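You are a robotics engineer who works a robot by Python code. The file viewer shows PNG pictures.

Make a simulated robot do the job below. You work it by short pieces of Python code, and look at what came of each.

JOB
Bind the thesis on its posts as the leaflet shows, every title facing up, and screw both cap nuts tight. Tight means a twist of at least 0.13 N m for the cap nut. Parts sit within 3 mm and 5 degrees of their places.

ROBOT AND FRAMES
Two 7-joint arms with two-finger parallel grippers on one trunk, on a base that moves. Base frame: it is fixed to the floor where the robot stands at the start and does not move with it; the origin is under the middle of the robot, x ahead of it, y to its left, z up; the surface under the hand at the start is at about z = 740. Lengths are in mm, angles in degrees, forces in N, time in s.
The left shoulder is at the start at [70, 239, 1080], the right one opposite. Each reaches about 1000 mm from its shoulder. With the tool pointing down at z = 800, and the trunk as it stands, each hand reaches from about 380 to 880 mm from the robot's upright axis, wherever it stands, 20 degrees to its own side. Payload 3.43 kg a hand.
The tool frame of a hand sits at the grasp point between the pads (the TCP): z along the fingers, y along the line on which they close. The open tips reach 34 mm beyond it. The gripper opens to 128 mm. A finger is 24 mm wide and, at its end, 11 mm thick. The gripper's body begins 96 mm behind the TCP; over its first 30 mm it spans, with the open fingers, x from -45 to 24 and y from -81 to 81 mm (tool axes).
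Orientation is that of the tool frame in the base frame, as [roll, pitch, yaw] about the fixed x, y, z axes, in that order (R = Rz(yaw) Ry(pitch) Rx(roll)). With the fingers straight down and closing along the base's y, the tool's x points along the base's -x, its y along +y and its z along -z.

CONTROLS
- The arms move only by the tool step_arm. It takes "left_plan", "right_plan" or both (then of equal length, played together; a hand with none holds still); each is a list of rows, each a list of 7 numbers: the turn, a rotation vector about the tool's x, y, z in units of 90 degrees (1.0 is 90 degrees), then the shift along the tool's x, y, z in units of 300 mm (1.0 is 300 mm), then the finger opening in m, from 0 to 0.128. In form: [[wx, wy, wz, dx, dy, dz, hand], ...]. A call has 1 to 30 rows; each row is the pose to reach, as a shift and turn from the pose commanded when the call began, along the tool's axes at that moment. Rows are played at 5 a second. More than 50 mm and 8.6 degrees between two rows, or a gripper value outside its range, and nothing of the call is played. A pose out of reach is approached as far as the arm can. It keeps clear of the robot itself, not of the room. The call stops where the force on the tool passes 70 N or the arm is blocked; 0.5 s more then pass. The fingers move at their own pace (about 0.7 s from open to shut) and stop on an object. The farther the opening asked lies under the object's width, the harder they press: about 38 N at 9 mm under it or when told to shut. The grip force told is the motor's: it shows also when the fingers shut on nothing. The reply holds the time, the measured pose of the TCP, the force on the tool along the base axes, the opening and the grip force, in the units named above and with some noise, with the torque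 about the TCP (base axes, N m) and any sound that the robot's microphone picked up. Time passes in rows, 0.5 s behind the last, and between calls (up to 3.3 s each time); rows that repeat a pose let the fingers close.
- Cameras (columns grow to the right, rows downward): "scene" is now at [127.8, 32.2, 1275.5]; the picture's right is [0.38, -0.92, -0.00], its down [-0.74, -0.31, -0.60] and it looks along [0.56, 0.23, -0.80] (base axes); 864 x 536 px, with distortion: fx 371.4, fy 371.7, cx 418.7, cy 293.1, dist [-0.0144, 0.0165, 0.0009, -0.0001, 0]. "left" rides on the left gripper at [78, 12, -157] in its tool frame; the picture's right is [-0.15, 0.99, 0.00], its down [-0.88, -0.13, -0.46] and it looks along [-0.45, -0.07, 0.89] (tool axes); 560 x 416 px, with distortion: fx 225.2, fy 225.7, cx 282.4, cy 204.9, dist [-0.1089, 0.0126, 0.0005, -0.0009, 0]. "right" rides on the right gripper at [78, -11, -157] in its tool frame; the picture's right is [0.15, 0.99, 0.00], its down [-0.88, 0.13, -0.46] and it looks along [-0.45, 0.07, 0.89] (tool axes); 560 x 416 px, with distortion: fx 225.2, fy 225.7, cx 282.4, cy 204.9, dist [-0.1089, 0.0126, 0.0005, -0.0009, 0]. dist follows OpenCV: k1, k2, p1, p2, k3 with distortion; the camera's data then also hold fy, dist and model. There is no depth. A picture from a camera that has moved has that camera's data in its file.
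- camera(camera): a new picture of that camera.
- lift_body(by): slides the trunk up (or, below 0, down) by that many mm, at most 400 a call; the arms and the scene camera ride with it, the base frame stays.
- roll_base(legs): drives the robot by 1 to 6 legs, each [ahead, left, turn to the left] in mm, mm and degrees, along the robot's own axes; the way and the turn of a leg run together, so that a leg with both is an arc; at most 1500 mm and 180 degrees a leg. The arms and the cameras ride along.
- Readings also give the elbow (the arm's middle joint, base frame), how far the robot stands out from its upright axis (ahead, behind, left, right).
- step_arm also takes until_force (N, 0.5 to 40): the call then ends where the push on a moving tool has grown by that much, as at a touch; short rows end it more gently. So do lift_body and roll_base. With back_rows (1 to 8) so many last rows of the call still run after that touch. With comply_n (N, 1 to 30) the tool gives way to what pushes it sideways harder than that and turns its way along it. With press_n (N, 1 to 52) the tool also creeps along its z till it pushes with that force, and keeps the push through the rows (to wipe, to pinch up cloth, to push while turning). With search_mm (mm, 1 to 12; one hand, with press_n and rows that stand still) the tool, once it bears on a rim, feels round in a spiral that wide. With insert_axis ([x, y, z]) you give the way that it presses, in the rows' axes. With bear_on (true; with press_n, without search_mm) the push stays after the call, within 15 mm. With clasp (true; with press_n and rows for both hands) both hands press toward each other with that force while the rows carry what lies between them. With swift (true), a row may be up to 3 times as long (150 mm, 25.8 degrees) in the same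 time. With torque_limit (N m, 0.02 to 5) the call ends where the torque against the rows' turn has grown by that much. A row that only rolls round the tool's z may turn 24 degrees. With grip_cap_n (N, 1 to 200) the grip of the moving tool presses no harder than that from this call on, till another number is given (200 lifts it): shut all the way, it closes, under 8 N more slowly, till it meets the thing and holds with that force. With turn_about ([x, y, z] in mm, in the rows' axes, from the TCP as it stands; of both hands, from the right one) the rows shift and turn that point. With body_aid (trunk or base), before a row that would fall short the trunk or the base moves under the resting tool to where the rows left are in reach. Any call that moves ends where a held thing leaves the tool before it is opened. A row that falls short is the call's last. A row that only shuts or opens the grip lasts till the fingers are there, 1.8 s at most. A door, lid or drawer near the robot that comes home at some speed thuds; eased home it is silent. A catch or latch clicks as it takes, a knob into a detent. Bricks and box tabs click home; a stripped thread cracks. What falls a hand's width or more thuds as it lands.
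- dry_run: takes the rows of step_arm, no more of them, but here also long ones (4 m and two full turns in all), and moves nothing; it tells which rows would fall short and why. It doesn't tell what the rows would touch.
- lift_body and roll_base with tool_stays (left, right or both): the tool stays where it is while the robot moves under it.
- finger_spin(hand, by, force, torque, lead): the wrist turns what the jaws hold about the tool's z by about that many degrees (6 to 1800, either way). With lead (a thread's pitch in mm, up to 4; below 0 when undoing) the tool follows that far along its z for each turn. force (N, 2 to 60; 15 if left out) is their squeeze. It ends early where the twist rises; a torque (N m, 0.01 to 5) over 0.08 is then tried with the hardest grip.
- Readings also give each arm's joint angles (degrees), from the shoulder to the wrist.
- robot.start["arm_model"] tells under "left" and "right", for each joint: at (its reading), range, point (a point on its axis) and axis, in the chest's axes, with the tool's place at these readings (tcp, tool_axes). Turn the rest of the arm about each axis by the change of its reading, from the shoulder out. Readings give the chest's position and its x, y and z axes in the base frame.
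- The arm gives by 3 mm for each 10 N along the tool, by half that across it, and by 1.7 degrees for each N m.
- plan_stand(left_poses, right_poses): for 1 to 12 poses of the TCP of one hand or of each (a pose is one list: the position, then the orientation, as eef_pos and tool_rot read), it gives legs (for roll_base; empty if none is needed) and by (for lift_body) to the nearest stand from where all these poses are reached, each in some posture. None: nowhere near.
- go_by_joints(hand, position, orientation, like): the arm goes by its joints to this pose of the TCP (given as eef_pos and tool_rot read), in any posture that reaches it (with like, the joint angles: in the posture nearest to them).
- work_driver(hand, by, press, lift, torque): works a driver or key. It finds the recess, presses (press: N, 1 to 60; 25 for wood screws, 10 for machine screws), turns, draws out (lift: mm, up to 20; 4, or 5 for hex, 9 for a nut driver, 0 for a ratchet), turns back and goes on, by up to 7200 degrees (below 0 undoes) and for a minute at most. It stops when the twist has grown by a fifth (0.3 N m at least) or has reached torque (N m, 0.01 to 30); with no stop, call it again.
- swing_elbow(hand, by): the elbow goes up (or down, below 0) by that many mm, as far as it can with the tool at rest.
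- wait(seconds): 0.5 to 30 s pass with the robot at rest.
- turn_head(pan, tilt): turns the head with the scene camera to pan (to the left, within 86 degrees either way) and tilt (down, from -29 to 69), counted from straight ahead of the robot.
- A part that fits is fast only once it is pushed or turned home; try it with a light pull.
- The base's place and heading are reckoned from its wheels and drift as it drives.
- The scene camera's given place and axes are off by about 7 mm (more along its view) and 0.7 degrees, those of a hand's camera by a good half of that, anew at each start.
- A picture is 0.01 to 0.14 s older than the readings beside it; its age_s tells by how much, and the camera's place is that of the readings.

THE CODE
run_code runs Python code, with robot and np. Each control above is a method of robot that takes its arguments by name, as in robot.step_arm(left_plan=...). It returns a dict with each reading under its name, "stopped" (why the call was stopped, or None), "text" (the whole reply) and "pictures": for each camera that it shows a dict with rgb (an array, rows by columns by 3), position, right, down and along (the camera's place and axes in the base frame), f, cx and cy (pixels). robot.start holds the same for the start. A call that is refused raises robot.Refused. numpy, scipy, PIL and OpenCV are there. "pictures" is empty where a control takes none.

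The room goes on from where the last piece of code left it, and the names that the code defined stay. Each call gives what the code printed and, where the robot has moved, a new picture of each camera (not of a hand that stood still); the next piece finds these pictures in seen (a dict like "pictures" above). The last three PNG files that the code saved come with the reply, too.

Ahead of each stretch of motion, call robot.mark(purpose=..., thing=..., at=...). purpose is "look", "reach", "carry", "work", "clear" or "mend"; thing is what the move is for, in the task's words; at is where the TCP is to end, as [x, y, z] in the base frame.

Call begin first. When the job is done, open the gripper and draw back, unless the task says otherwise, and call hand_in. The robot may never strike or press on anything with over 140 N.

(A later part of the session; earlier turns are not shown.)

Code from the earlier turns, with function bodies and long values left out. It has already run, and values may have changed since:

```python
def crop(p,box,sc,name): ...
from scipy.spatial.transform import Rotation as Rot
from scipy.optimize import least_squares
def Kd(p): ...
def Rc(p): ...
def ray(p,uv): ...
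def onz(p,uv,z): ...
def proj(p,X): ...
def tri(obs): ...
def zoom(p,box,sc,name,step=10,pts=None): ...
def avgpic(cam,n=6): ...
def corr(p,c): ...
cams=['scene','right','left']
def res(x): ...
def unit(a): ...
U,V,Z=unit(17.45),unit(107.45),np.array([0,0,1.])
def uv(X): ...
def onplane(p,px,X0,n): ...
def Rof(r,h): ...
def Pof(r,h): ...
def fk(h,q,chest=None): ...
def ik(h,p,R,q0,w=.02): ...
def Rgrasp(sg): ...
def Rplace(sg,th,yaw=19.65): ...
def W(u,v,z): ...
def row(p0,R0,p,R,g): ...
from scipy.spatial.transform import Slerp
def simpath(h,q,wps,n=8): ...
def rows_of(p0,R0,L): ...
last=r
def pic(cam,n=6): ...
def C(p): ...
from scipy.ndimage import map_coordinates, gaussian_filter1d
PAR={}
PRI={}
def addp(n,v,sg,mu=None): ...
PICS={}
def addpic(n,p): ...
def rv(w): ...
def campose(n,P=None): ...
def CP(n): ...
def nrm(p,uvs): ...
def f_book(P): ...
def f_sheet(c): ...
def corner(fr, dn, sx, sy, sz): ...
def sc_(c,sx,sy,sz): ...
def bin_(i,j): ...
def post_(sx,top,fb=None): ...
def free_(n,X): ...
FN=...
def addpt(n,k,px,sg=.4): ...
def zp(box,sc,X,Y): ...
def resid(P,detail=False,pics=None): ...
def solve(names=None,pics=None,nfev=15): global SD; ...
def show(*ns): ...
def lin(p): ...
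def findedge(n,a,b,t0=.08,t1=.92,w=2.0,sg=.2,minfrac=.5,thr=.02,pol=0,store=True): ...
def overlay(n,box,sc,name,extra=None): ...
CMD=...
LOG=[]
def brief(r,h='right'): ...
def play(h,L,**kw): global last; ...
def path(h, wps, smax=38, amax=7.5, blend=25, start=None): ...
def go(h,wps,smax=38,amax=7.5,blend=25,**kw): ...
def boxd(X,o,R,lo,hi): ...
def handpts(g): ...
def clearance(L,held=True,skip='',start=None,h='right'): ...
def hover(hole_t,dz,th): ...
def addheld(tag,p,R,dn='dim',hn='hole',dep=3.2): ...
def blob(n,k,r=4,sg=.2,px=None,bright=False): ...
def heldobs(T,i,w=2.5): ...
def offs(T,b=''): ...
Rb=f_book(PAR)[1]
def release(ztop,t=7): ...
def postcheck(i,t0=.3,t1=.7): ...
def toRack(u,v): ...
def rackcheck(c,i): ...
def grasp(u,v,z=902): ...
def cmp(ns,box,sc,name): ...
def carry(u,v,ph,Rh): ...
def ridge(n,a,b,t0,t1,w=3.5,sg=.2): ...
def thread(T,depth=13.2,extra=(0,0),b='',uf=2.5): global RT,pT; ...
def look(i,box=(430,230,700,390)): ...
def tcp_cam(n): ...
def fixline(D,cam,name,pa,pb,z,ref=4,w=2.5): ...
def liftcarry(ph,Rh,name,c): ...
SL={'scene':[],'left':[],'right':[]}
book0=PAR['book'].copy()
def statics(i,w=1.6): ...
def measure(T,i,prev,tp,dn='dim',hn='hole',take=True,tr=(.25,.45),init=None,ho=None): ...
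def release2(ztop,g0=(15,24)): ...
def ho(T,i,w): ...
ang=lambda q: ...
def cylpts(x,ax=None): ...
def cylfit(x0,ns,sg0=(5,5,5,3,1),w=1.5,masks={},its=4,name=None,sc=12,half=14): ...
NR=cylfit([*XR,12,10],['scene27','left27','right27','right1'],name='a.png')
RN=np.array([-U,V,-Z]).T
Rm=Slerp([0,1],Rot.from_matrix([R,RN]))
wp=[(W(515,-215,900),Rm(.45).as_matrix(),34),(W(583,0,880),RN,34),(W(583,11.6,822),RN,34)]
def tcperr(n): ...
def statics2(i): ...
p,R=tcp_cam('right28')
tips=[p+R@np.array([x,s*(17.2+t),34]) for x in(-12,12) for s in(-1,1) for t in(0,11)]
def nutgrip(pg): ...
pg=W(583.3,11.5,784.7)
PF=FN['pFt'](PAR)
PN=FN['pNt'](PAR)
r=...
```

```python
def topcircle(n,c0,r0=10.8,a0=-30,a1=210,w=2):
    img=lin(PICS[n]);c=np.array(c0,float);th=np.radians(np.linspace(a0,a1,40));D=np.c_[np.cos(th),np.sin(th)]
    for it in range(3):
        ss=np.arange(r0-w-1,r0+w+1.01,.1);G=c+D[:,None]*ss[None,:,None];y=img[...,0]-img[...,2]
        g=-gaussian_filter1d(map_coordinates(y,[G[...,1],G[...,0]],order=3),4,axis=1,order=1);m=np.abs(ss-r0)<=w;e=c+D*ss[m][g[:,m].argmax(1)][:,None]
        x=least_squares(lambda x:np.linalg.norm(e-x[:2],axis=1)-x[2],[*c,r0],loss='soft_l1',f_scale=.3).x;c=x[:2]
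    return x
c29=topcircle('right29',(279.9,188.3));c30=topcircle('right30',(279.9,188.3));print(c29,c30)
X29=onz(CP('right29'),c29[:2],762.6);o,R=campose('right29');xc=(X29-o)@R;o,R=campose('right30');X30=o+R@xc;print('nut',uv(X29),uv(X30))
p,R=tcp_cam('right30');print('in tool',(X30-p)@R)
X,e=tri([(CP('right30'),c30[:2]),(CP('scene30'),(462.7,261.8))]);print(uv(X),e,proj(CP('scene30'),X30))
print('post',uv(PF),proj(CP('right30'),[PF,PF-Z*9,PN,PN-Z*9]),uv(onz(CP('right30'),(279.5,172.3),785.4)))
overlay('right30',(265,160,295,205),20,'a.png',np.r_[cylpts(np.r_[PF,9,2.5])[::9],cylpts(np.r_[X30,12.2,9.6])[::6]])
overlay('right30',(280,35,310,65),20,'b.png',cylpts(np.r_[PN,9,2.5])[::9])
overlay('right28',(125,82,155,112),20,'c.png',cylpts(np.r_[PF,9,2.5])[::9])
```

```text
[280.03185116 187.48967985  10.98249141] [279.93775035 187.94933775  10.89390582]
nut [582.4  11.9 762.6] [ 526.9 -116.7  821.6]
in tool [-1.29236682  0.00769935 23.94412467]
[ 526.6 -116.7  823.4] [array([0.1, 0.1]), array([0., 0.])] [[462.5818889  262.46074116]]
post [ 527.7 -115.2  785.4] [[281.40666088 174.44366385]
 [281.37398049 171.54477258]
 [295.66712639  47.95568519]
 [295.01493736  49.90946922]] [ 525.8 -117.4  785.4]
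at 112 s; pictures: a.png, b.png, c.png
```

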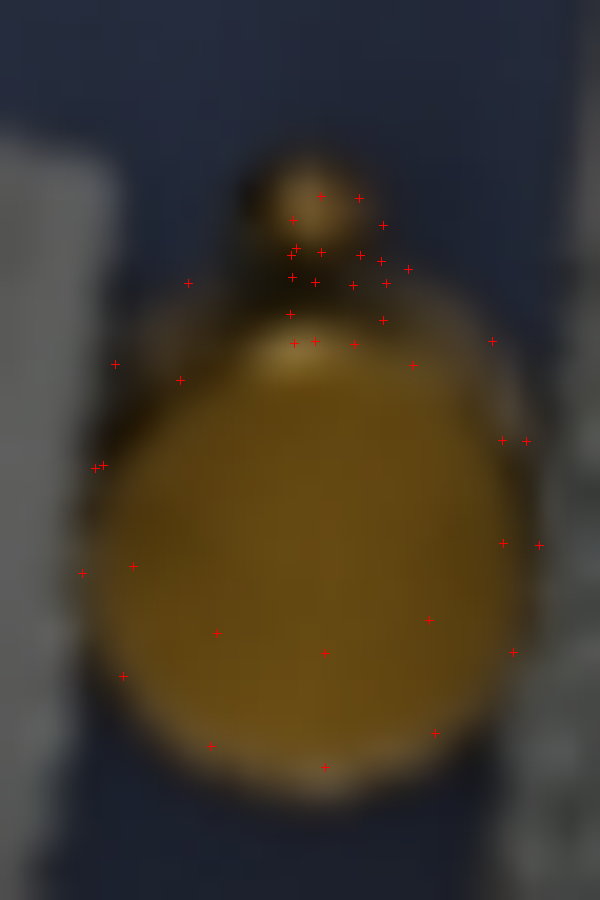

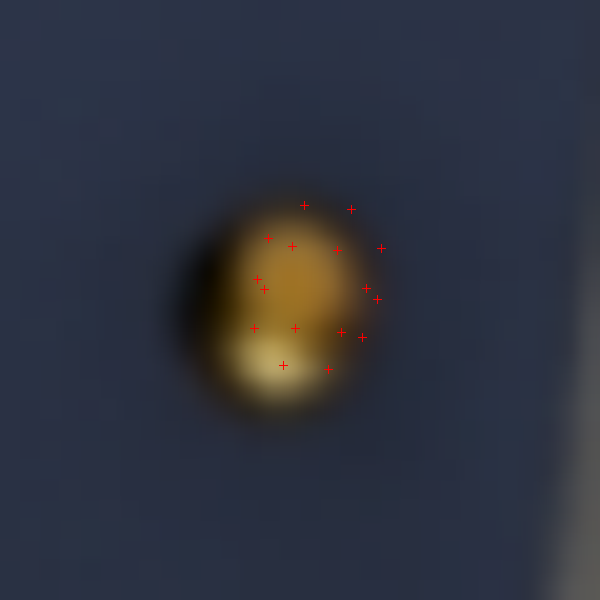

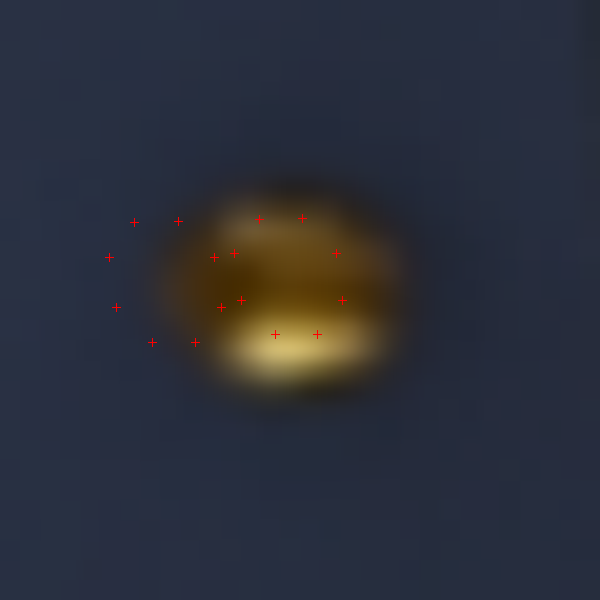

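```python
addp('cov',[0,0,776.4,0],[1.5,1.5,1,.7]);addp('lab',[72,27,-35,-120],10);addp('cout',[106.8,14.3,-140.2],[.3,.5,.4])
def covp(f):
    def g(P):
        o,R=f_book(P);c=P['cov'];x=o+R@(np.array([c[0],c[1],0])+rv([0,0,c[3]])@np.array([*f(P),0]));x[2]=c[2];return x
    return g
for i,a in enumerate('FN'):
    for j,b in enumerate('LR'):
        FN['lab'+a+b]=covp((lambda i,j:lambda P:(P['lab'][i],P['lab'][2+j]))(i,j));FN['cov'+a+b]=covp((lambda i,j:lambda P:(P['cout'][0]*(1-2*i),P['cout'][1+j]))(i,j))
o,Rb_=f_book(PAR);a=(onz(CP('right30'),(161,128),776.4)-o)@Rb_;b=(onz(CP('right30'),(249.7,180),776.4)-o)@Rb_;PAR['lab']=np.array([b[0],a[0],b[1],a[1]])+[1,0,1.5,0];print(PAR['lab'])
labE=[('labFL','labFR'),('labFR','labNR'),('labNR','labNL'),('labNL','labFL')]
statics2(27)
def tie(n,w=3):
    PRI['d_'+n]=(np.zeros(6),np.array([1.5,1.5,1.5,.15,.15,.15]))
    print(n,[findedge(n,a,b,w=w) for a,b in labE],findedge(n,'covFR','covNR',.05,.8,w=w,sg=.3),findedge(n,'covFR','covFL',.05,.5,w=w,sg=.3))
for it in range(2):
    for n in ['scene27','left27','right27','scene30','left30']: print(n,[findedge(n,a,b,w=2.5-it) for a,b in labE],findedge(n,'covFR','covFL',.05,.7,w=2.5-it,sg=.3),findedge(n,'covFR','covNR',.05,.7,w=2.5-it,sg=.3) if n[0]!='r' else '')
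    tie('right30',3.5-2*it);addpt('right30','pNt',(294.2,48.6),.4)
    ns=['scene27','left27','right27','scene30','left30','right30'];solve(['cov','lab','cout']+['d_'+n for n in ns],ns)
show('cov','lab','cout',*['d_'+n for n in ns])
o,R=campose('right30');X30=o+R@xc;print('nut',uv(X30))
X,e=tri([(CP('right30'),c30[:2]),(CP('scene30'),(462.7,261.8))]);print(uv(X),e)
print('post',uv(PF),proj(CP('right30'),[PF,PN]),uv(onz(CP('right30'),(279.7,172.6),785.4)))
overlay('right30',(265,160,295,205),20,'a.png',np.r_[cylpts(np.r_[PF,9,2.5])[::9],cylpts(np.r_[X,12.2,9.6])[::6]])
overlay('right30',(120,20,330,225),4,'b.png',[PN]);overlay('scene30',(448,250,478,285),20,'c.png',np.r_[cylpts(np.r_[PF,9,2.5])[::9],cylpts(np.r_[X,12.2,9.6])[::6]])
```

```text
[  68.36595502   22.00677019  -30.31150523 -120.77524262]
chi2 10.0 n 14 it 1
scene27 [array([-0.18, -0.12]), array([-0.78, -0.87]), array([0.22, 0.36]), array([0.63, 0.71])] [-0.03  0.16] [-0.74 -0.84]
left27 [array([0.22, 0.27]), array([-0.9 , -0.97]), array([-0.38, -0.28]), array([0.51, 0.45])] [-0.35 -0.29] [-0.41 -0.4 ]
right27 [array([0.7 , 0.95]), array([-0.2 , -0.18]), array([-0.49, -0.39]), array([-0.64, -0.54])] [0.08 0.08] 
scene30 [array([-0.1 ,  0.11]), array([-0.7 , -0.78]), array([0.05, 0.25]), array([0.68, 0.65])] [-0.03 -0.  ] [-0.64 -0.78]
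left30 [None, array([-0.59, -0.65]), array([-0.38, -0.29]), array([0.27, 0.05])] [-0.23 -0.44] [-0.15 -0.09]
right30 [array([1.08, 0.94]), array([-0.91, -0.88]), array([-0.04,  0.01]), array([1.56, 1.48])] [-0.8  -0.93] [-0.7  -0.73]
chi2 92.8 n 98 it 3
scene27 [array([-0.22, -0.17]), array([0.13, 0.03]), array([0.05, 0.14]), array([0.05, 0.1 ])] [-0.17 -0.02] [ 0.06 -0.08]
left27 [array([-0.07, -0.04]), array([-0.3, -0.3]), array([-0.2 , -0.18]), array([-0.01, -0.11])] [-0.21 -0.21] [0.15 0.15]
right27 [array([0.03, 0.15]), array([-0.18, -0.13]), array([0.  , 0.03]), array([-0.27, -0.14])] [0.21 0.11] 
scene30 [array([-0.17, -0.01]), array([0.19, 0.04]), array([-0.05,  0.12]), array([0.13, 0.07])] [-0.11 -0.12] [ 0.09 -0.08]
left30 [None, array([-0.16, -0.2 ]), array([-0.15, -0.09]), array([-0.06, -0.3 ])] [ 0.06 -0.28] [0.23 0.24]
right30 [array([0.14, 0.  ]), array([0.13, 0.22]), array([0.04, 0.11]), array([0.07, 0.07])] [-0.21 -0.14] [0.04 0.01]
chi2 93.7 n 98 it 0
cov [ -0.13  -0.92 776.99  -0.1 ] +- [0.39 0.45 0.19 0.1 ]
lab [  67.9    22.1   -30.14 -121.12] +- [0.34 0.34 0.44 0.43]
cout [ 106.8    14.3  -140.27] +- [0.29 0.5  0.39]
d_scene27 [ 0.08  0.03  0.14 -0.    0.   -0.01] +- [0.25 0.25 0.25 0.02 0.02 0.02]
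d_left27 [-0.48 -0.05 -0.05  0.05 -0.03  0.01] +- [0.23 0.25 0.25 0.03 0.02 0.03]
d_right27 [ 0.04 -0.03  0.17 -0.01  0.02  0.01] +- [0.24 0.22 0.27 0.03 0.04 0.04]
d_scene30 [ 0.06 -0.04  0.38 -0.02  0.01 -0.02] +- [0.25 0.25 0.25 0.02 0.02 0.02]
d_left30 [ 0.15  0.27 -0.48 -0.   -0.04 -0.03] +- [0.23 0.25 0.25 0.03 0.02 0.03]
d_right30 [ 0.99  0.79 -2.38 -0.05 -0.06  0.1 ] +- [0.54 0.55 0.42 0.12 0.12 0.1 ]
nut [ 526.5 -115.9  824.1]
[ 526.9 -116.3  823.6] [array([-0.4, -0.4]), array([-0.2, -0.2])]
post [ 527.7 -115.2  785.4] [[280.58722556 173.80133619]
 [294.23748706  48.73255641]] [ 526.6 -116.3  785.4]
at 112 s; pictures: a.png, b.png, c.png
```

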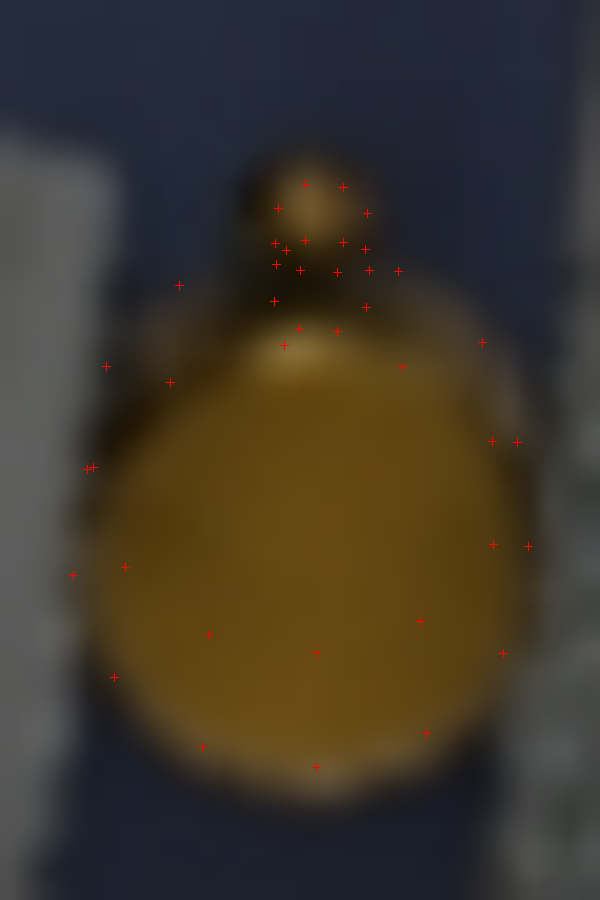

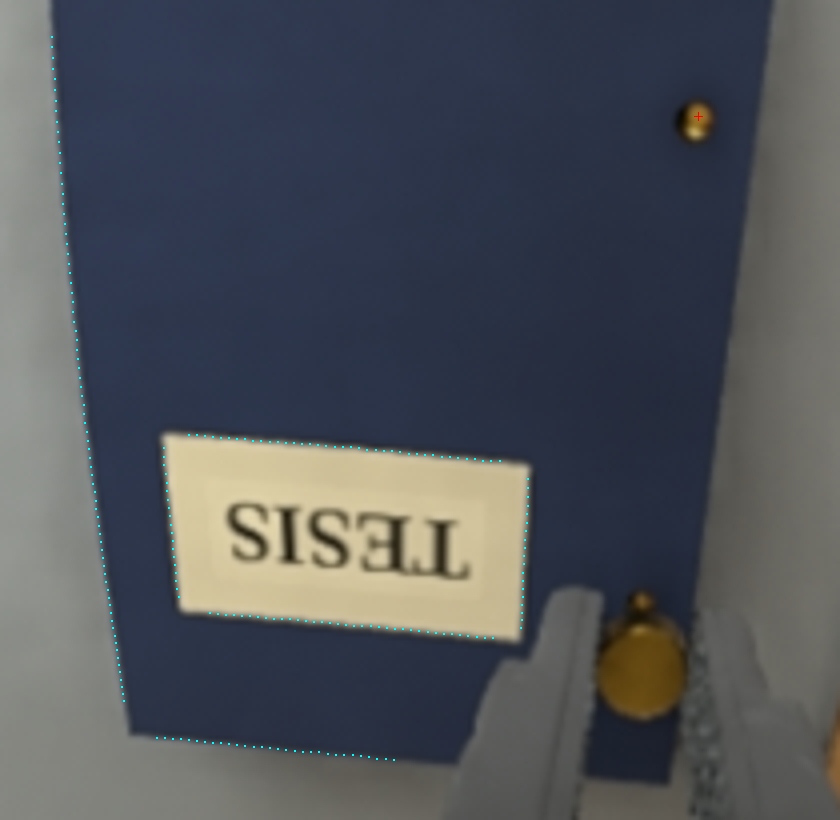

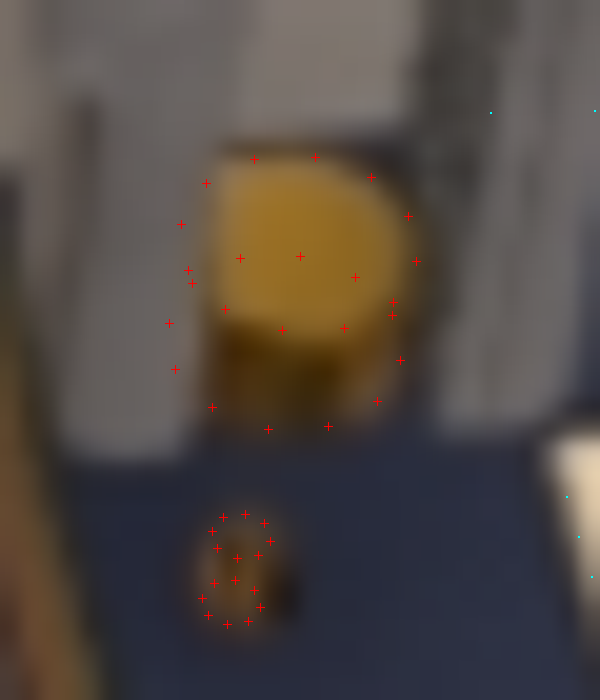

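```python
p=CMD['right'][0]+W(.4,.2,0)
r=play('right',[(p-Z*d,RN,0) for d in (7,16,22,24)])
def nutmeas(i,xc):
    for c in cams: addpic(c+str(i),pic(c))
    n='right%s'%i;PAR['d_'+n]=PAR['d_right30'].copy();statics2(i);tcperr(n)
    for w in (3,1.5): tie(n,w);PRI['d_'+n]=(PAR['d_right30'].copy(),np.array([1,1,1,.08,.08,.08]));solve(['d_'+n],[n])
    o,R=campose(n);X=o+R@xc;print('nut top',uv(X),topcircle(n,(279.9,188)));show('d_'+n)
    q=proj(CP('scene%s'%i),X)[0].astype(int);overlay('scene%s'%i,(q[0]-20,q[1]-15,q[0]+20,q[1]+25),18,'c.png',cylpts(np.r_[X,12.2,9.6])[::6])
    return X
X31=nutmeas(31,xc)
```

```text
t 113.3 uvz [ 528.3 -116.9  822.8] err [ 0.2 -0.9  0.8] [0.1  0.1  0.25] F [-0.5  0.9 -1.1] M [-0.03  0.01 -0.01] open 19.2 10.2 stop None
   > right joints allow a turn about the tool's z of: [270.0, -70.0]
chi2 22.9 n 14 it 2
tcp by camera [ 527.5 -115.2  824.8] err [-0.6  0.8  2.8] [0.36 0.05 0.2 ]
right31 [array([-1.24, -1.1 ]), array([0.19, 0.3 ]), array([1.09, 1.11]), array([-0.66, -0.48])] [-0.36 -0.29] [1.15 1.38]
chi2 7.6 n 12 it 3
right31 [array([-0.07,  0.07]), array([0.11, 0.24]), array([-0.03,  0.01]), array([-0.05,  0.1 ])] [-0.35 -0.26] [-0.03  0.22]
chi2 7.8 n 12 it 0
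nut top [ 527.7 -114.9  802.4] [280.01800478 187.94750637  10.95292982]
d_right31 [ 0.43 -0.37 -1.86 -0.03 -0.06  0.11] +- [0.3  0.3  0.34 0.07 0.07 0.07]
at 113 s; pictures: scene, right, c.png
```

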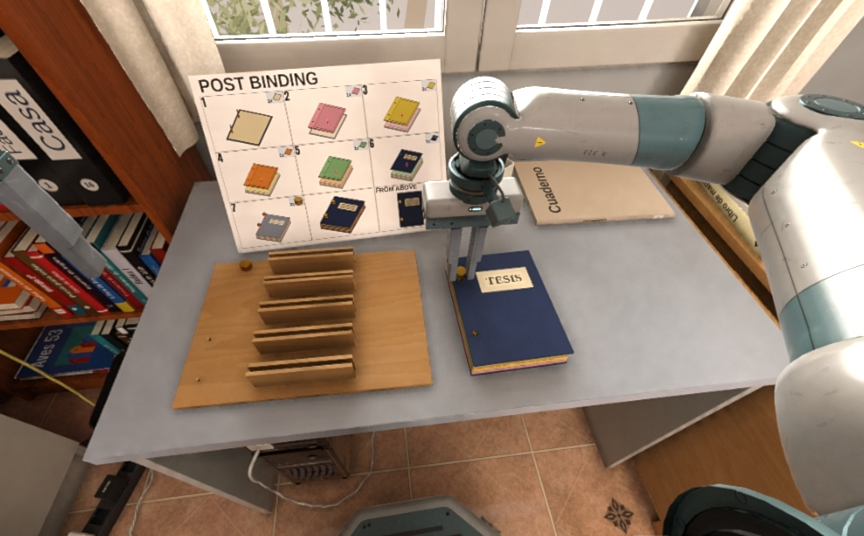

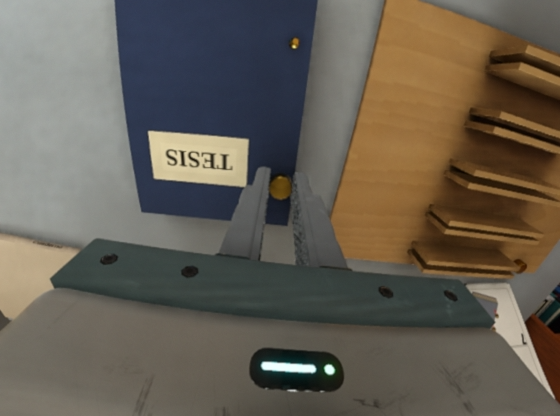

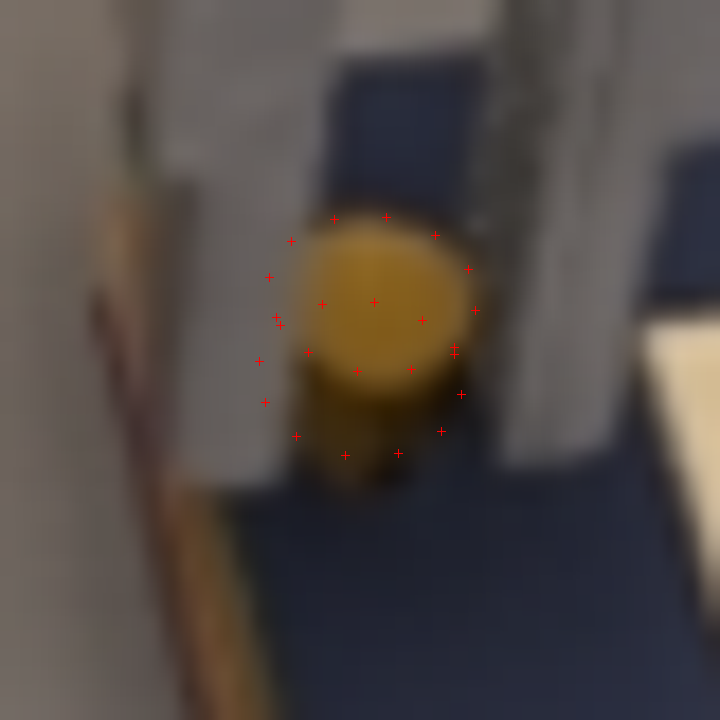

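```python
p=CMD['right'][0]+W(-.5,-.6,0)
r=play('right',[(p-Z*d,RN,0) for d in (2,3.5,5,6,7,8,9,10,11,12,13,14,15)],until_force=3)
X32=nutmeas(32,xc)
```

```text
t 114.5 uvz [ 526.8 -116.1  820.1] err [0. 0. 0.] [0. 0. 0.] F [-0.4 -0.4 -1.4] M [ 0.    0.   -0.01] open 19.2 10.9 stop stopped in row 4 (right hand): the force on the tool changed by as much as was asked; the commanded pose now lies on the row's line, as far along as the tool got
   > right joints allow a turn about the tool's z of: [270.0, -70.0]
   > stopped in row 4 (right hand): the force on the tool changed by as much as was asked; the commanded pose now lies on the row's line, as far along as the tool got
chi2 27.0 n 14 it 2
tcp by camera [ 525.8 -116.9  821.5] err [-1.  -0.7  1.4] [ 0.17 -0.13 -0.07]
right32 [array([-0.32, -0.14]), array([-0.39, -0.33]), array([0.14, 0.2 ]), array([0.27, 0.46])] [-0.91 -0.73] [0.29 0.54]
chi2 5.8 n 12 it 2
right32 [array([-0.06,  0.12]), array([0.12, 0.18]), array([-0.03,  0.01]), array([-0.05,  0.12])] [-0.39 -0.13] [-0.    0.24]
chi2 5.6 n 12 it 0
nut top [ 526.7 -115.7  799.6] [280.07085622 187.71609562  11.0430593 ]
d_right32 [ 1.18  0.55 -2.01 -0.04 -0.04  0.08] +- [0.3  0.3  0.34 0.07 0.07 0.07]
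at 114 s; pictures: scene, c.png
```

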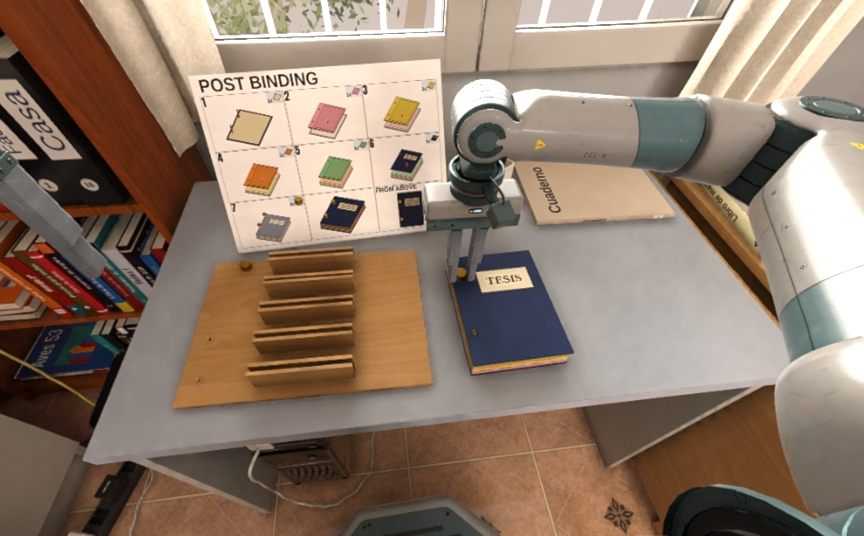

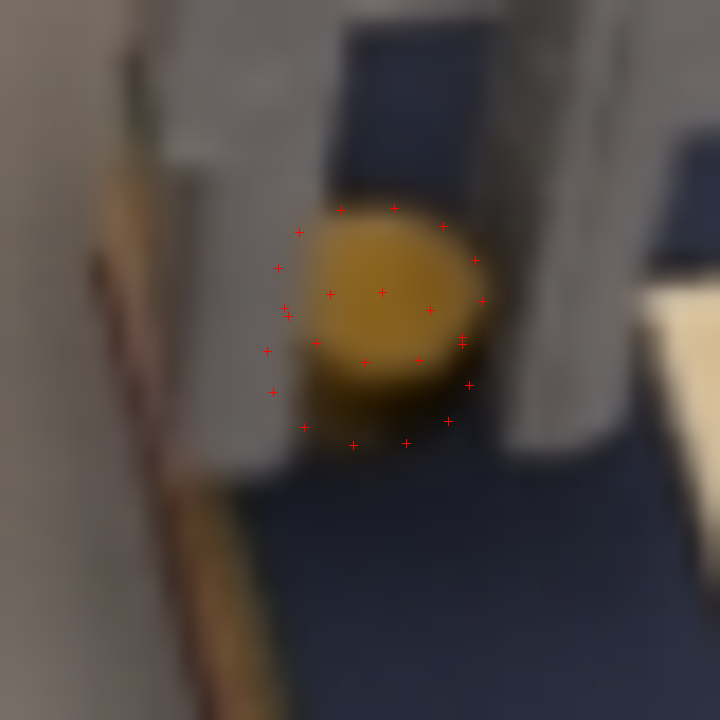

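```python
def raw(rows,**kw):
    global last
    r=robot.step_arm(right_plan=[[float(x) for x in q] for q in rows],**kw);last=r
    CMD['right']=[Pof(r,'right'),Rof(r,'right'),rows[-1][6]*1000];LOG.append(('right',list(CMD['right']),r));brief(r);print('mean F',r.get('right_mean force'),'rot',r['right_tool_rot'],'j',r['right_joint angles']);return r
robot.mark(purpose='work',thing='first cap nut',at=np.r_[PF[:2],812].tolist())
r=raw([[0,0,0,0,0,0,0]]*5,press_n=6,search_mm=2.5,grip_cap_n=20)
X33=nutmeas(33,xc)
```

```text
t 132.2 uvz [ 523.2 -116.7  816. ] err [0. 0. 0.] [0. 0. 0.] F [-0.2 -5.9  6.5] M [-0.17 -0.05 -0.02] open 19.0 17.7 stop None
   > right joints allow a turn about the tool's z of: [270.0, -70.0]
   > the right tool went since the first touch: [-3.5, -1.3, -2.1]
mean F [0.15, 0.01, 5.28] rot [-179.7, 0.1, -161.7] j [82.9, 36.7, -84.5, 118.5, -94.6, 93.9, -96.6]
chi2 29.7 n 14 it 2
tcp by camera [ 522.8 -116.5  816. ] err [-0.4  0.1  0. ] [ 0.31 -0.05  0.15]
right33 [array([2.42, 2.65]), array([-0.18, -0.1 ]), None, array([0.05, 0.26])] [-0.75 -0.36] [-2.12 -1.75]
chi2 12.9 n 10 it 4
right33 [array([-0.01,  0.22]), array([0.08, 0.16]), array([-0.22, -0.09]), array([-0.17,  0.14])] [-0.49 -0.08] [-0.03  0.3 ]
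chi2 14.4 n 12 it 1
nut top [ 526.4 -115.5  794.3] [280.06740908 188.59879162  10.98541775]
d_right33 [ 0.69  2.84 -0.95 -0.08 -0.03  0.04] +- [0.29 0.29 0.33 0.07 0.07 0.07]
at 132 s; pictures: scene, right, c.png
```

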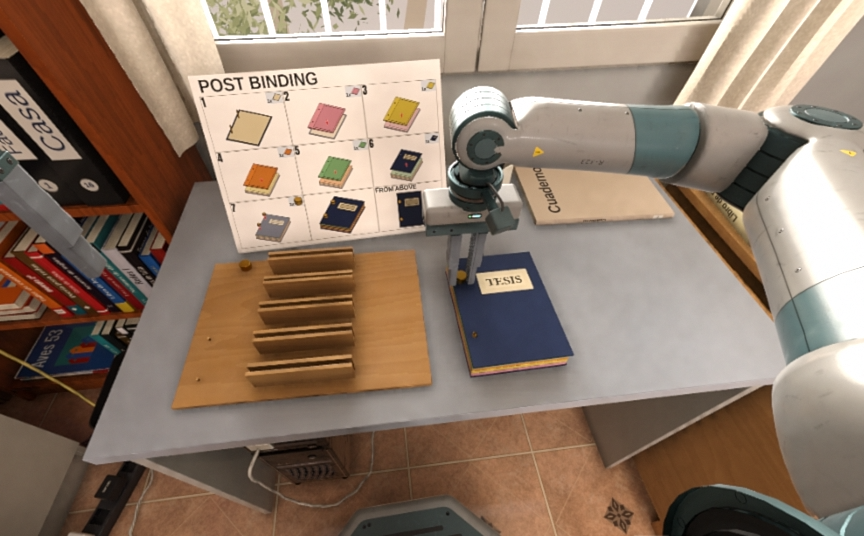

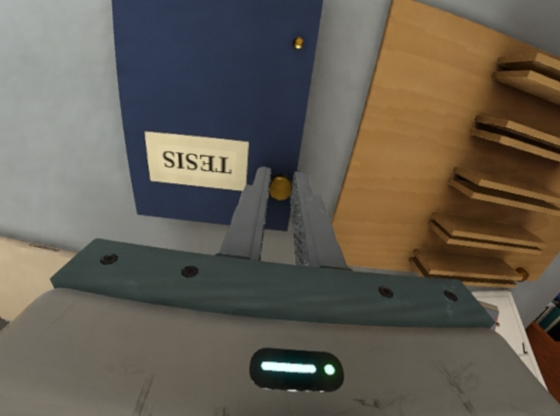

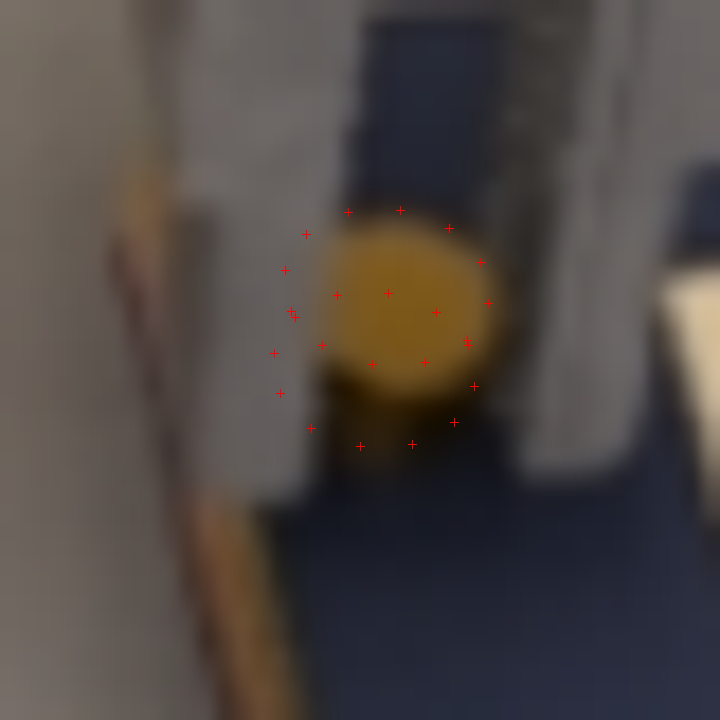

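```python
def spinrows(total,step,off=(-1,0),sh=(0,0)):
    n=int(np.ceil(total/step));rows=[]
    for a in np.linspace(0,total,n+1)[1:]:
        c,s_=np.cos(np.radians(a)),np.sin(np.radians(a));o=np.array(off);d=o-np.array([[c,-s_],[s_,c]])@o+sh
        rows.append([0,0,a/90,d[0]/300,d[1]/300,0,0])
    return rows
try: r=raw(spinrows(250,16,sh=(0,-.7)),press_n=4,torque_limit=.14)
except robot.Refused as e:
    print(e);r=raw(spinrows(250,8.4,sh=(0,-.7)),press_n=4,torque_limit=.14)
for c in cams: addpic(c+'34',pic(c))
tcperr('right34');print(topcircle('right34',(279.9,188)))
cmp(['scene33','scene34'],(435,245,495,305),12,'a.png');cmp(['left33','left34'],(35,195,95,255),12,'b.png');cmp(['right33','right34'],(245,150,315,220),10,'c.png')
```

```text
t 136.1 uvz [ 524.4 -116.3  814. ] err [0. 0. 0.] [0. 0. 0.] F [ 0.4 -5.1  4.8] M [-0.1  -0.07 -0.01] open 19.0 17.8 stop None
   > right joints allow a turn about the tool's z of: [20.0, -320.0]
mean F None rot [-179.8, -0.5, -52.3] j [73.1, 35.0, -71.8, 118.5, -99.0, 103.9, 152.7]
tcp by camera [ 524.9 -118.   815.4] err [ 0.6 -1.7  1.4] [ 0.07  0.29 -0.1 ]
[280.16621733 188.17610722  11.17272161]
at 136 s; pictures: scene, right, a.png, b.png, c.png
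```

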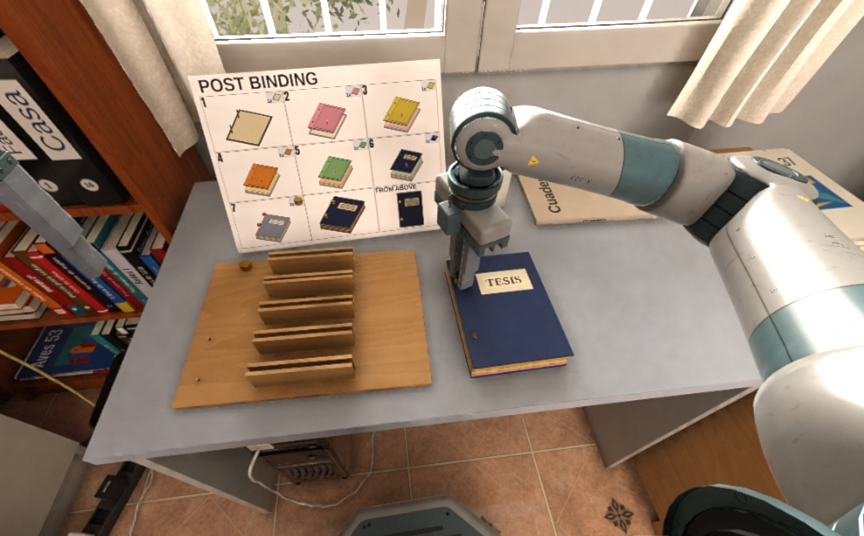

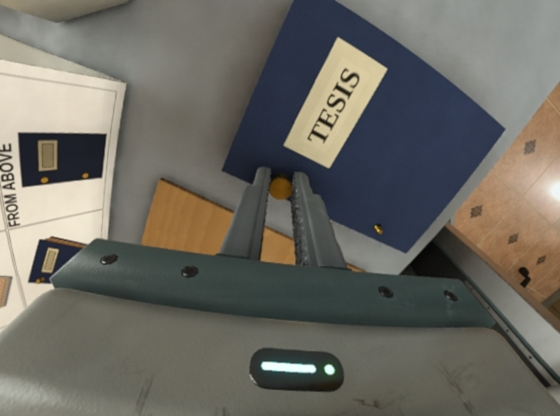

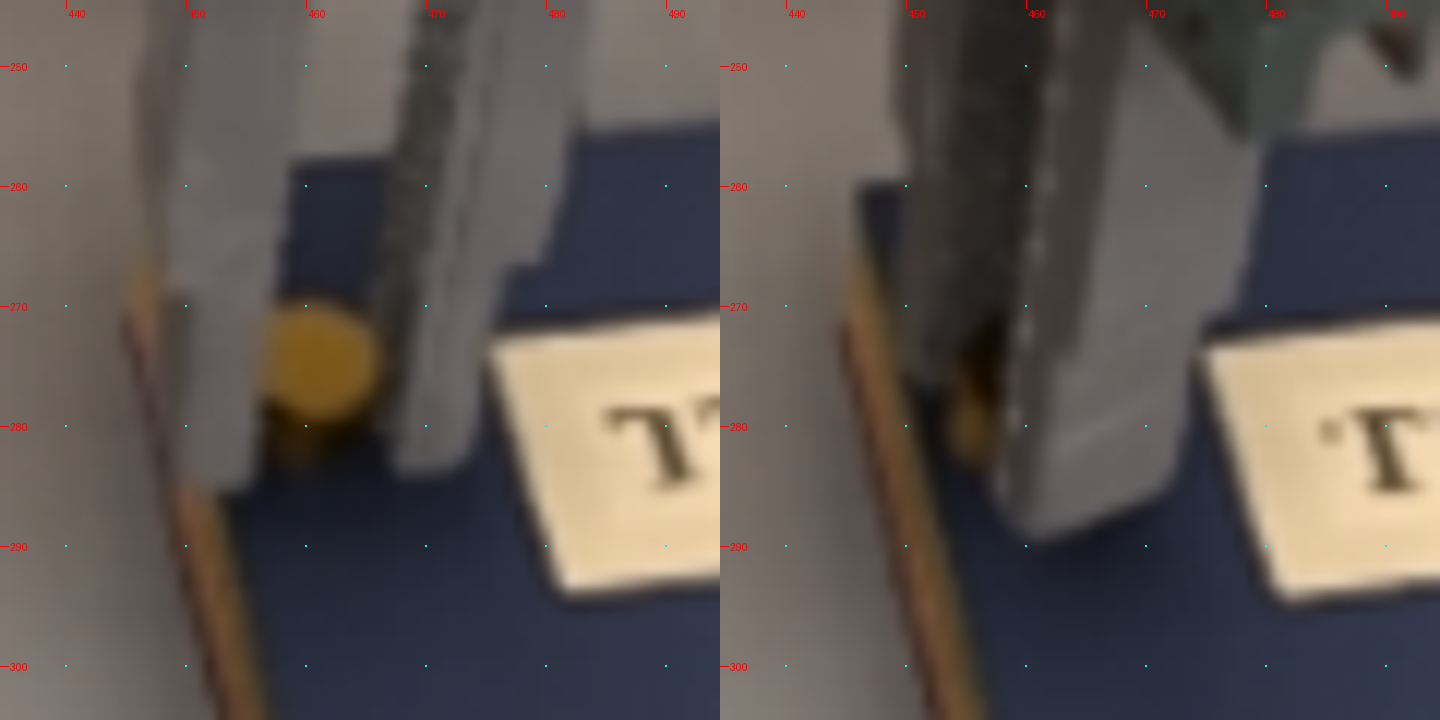

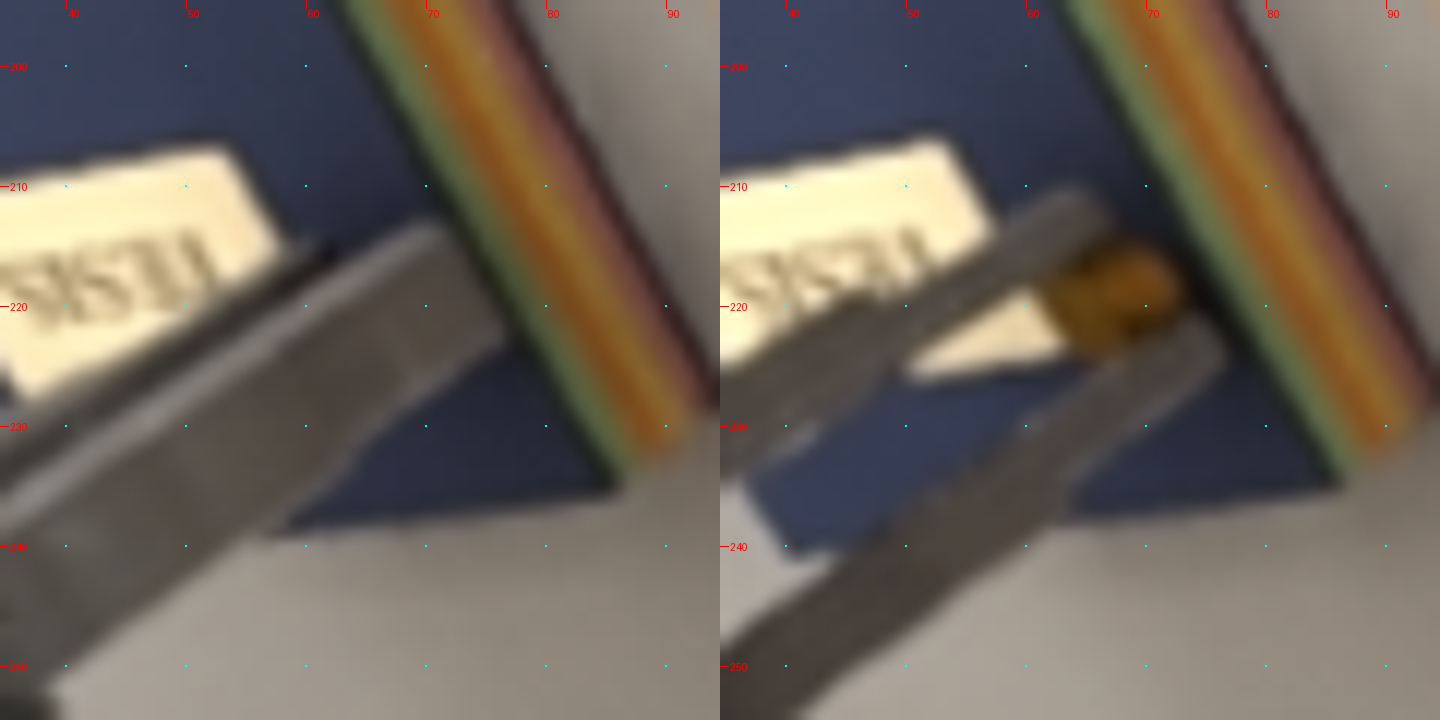

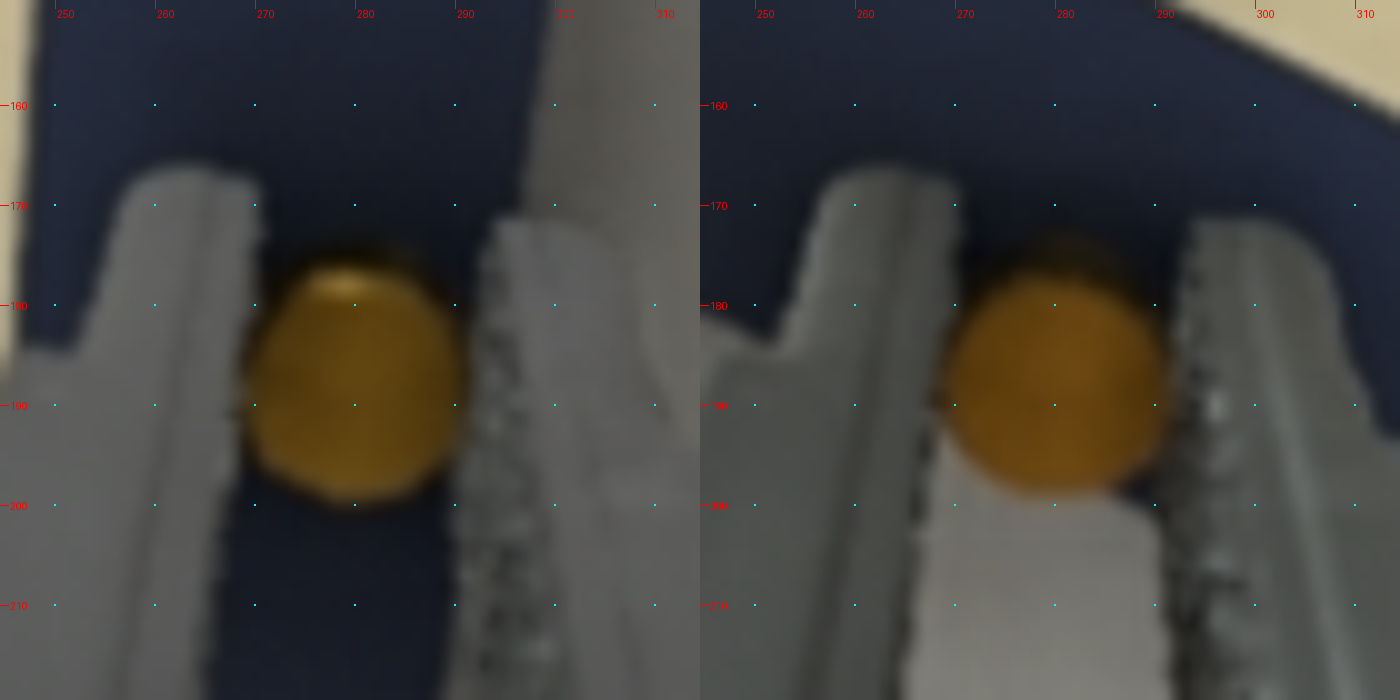

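```python
def bookfit(i):
    ns=['scene%s'%i,'left%s'%i];statics2(i);PRI['book']=(PAR['book'].copy(),np.array([5,5,.001,3]))
    for w in (3,1.5):
        for n in ns:
            for a,b in labE: findedge(n,a,b,w=w)
            findedge(n,'covFR','covFL',.05,.7,w=w,sg=.3);findedge(n,'covFR','covNR',.05,.9,w=w,sg=.3)
        solve(['book'],ns)
    print('book shift',((PAR['book'][:3]-book0[:3])@Rb).round(2),(PAR['book'][3]-book0[3]).round(2),[uv(FN[k](PAR)) for k in ('pNt','pFt')])
def handfit(i,k='pFt'):
    n='right%s'%i;PAR['d_'+n]=PAR['d_right30'].copy()
    for w in (4,1.5):
        for a,b in labE: findedge(n,a,b,w=w)
        for a,b in (('covFR','covNR'),('covFR','covFL'),('covNR','covNL'),('covNL','covFL')): findedge(n,a,b,.05,.6,w=w,sg=.3)
        PRI['d_'+n]=(PAR['d_right30'].copy(),np.array([2,2,2,.15,.15,.15]));solve(['d_'+n],[n])
    o,R=campose(n);X=o+R@xc;print('grip point - post tip',(W(0,0,0)+(X-FN[k](PAR))@np.array([U,V,Z]).T).round(2),'cam z',o[2].round(2));show('d_'+n);return X
for i in (33,34): bookfit(i);handfit(i)
X=FN['pFt'](PAR)
N=cylfit([X[0],X[1],794,12.2,9.6],['left34','right34'],(.5,.5,3,.1,.1),masks={'right34':lambda e,D:D[:,1]>.4,'left34':lambda e,D:np.abs(D@[.85,-.53])>.7},name='a.png',half=18)
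```

```text
chi2 29.7 n 14 it 2
chi2 40.0 n 36 it 4
chi2 39.9 n 36 it 0
book shift [-3.41  0.44 -0.  ] -0.13 [array([ 415.1, -120. ,  785.4]), array([ 524.6, -115.3,  785.4])]
chi2 7.7 n 14 it 3
chi2 7.7 n 14 it 0
grip point - post tip [-1.47 -0.24  8.91] cam z 969.48
d_right33 [ 1.26  0.21 -2.46 -0.01 -0.06  0.21] +- [0.47 0.45 0.4  0.12 0.13 0.08]
chi2 27.6 n 14 it 2
chi2 35.5 n 36 it 2
chi2 44.3 n 38 it 1
book shift [-4.08  1.1  -0.  ] 0.14 [array([ 414.4, -119.6,  785.4]), array([ 523.9, -114.4,  785.4])]
chi2 32.2 n 16 it 6
chi2 31.5 n 16 it 1
grip point - post tip [ 0.98 -1.53  7.61] cam z 968.57
d_right34 [-0.08  0.78 -1.2  -0.19 -0.22  0.15] +- [0.35 0.44 0.3  0.12 0.1  0.08]
left34 24 0.44 [ 0.09 -0.02 -0.11]
right34 17 0.27 [-0.    0.61 -0.51]
[ 523.9 -114.7  792.7] [12.21  9.61]
at 136 s; pictures: a.png
```

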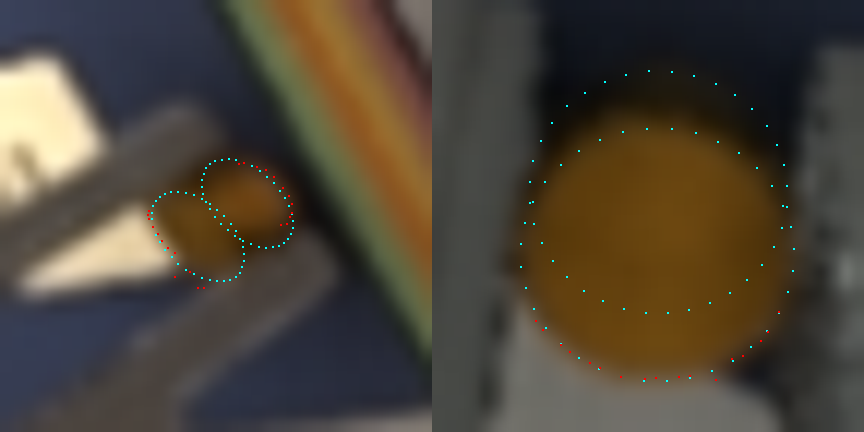

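```python
def spin(**kw):
    global last
    r=robot.finger_spin(hand='right',**kw);last=r
    CMD['right']=[Pof(r,'right'),Rof(r,'right'),r['right_opening']];LOG.append(('right',list(CMD['right']),r));brief(r);print('rot',r['right_tool_rot'],'j',r['right_joint angles']);return r
r=spin(by=1080,force=15,torque=.2,lead=1.1)
for c in cams: addpic(c+'35',pic(c))
cmp(['scene34','scene35'],(435,245,495,305),12,'a.png');cmp(['left34','left35'],(35,195,95,255),12,'b.png');cmp(['right34','right35'],(245,150,315,220),10,'c.png')
```

```text
t 181.5 uvz [ 524.3 -115.   812. ] err [0. 0. 0.] [0. 0. 0.] F [-0.7  1.3  0. ] M [0.02 0.02 0.  ] open 31.2 0.1 stop None
   > fingers rolled: 1080.0
   > strokes: 7
rot [-179.3, -0.4, -53.0] j [63.5, 31.6, -59.4, 118.9, -104.3, 114.0, 151.2]
at 182 s; pictures: scene, right, a.png, b.png, c.png
```

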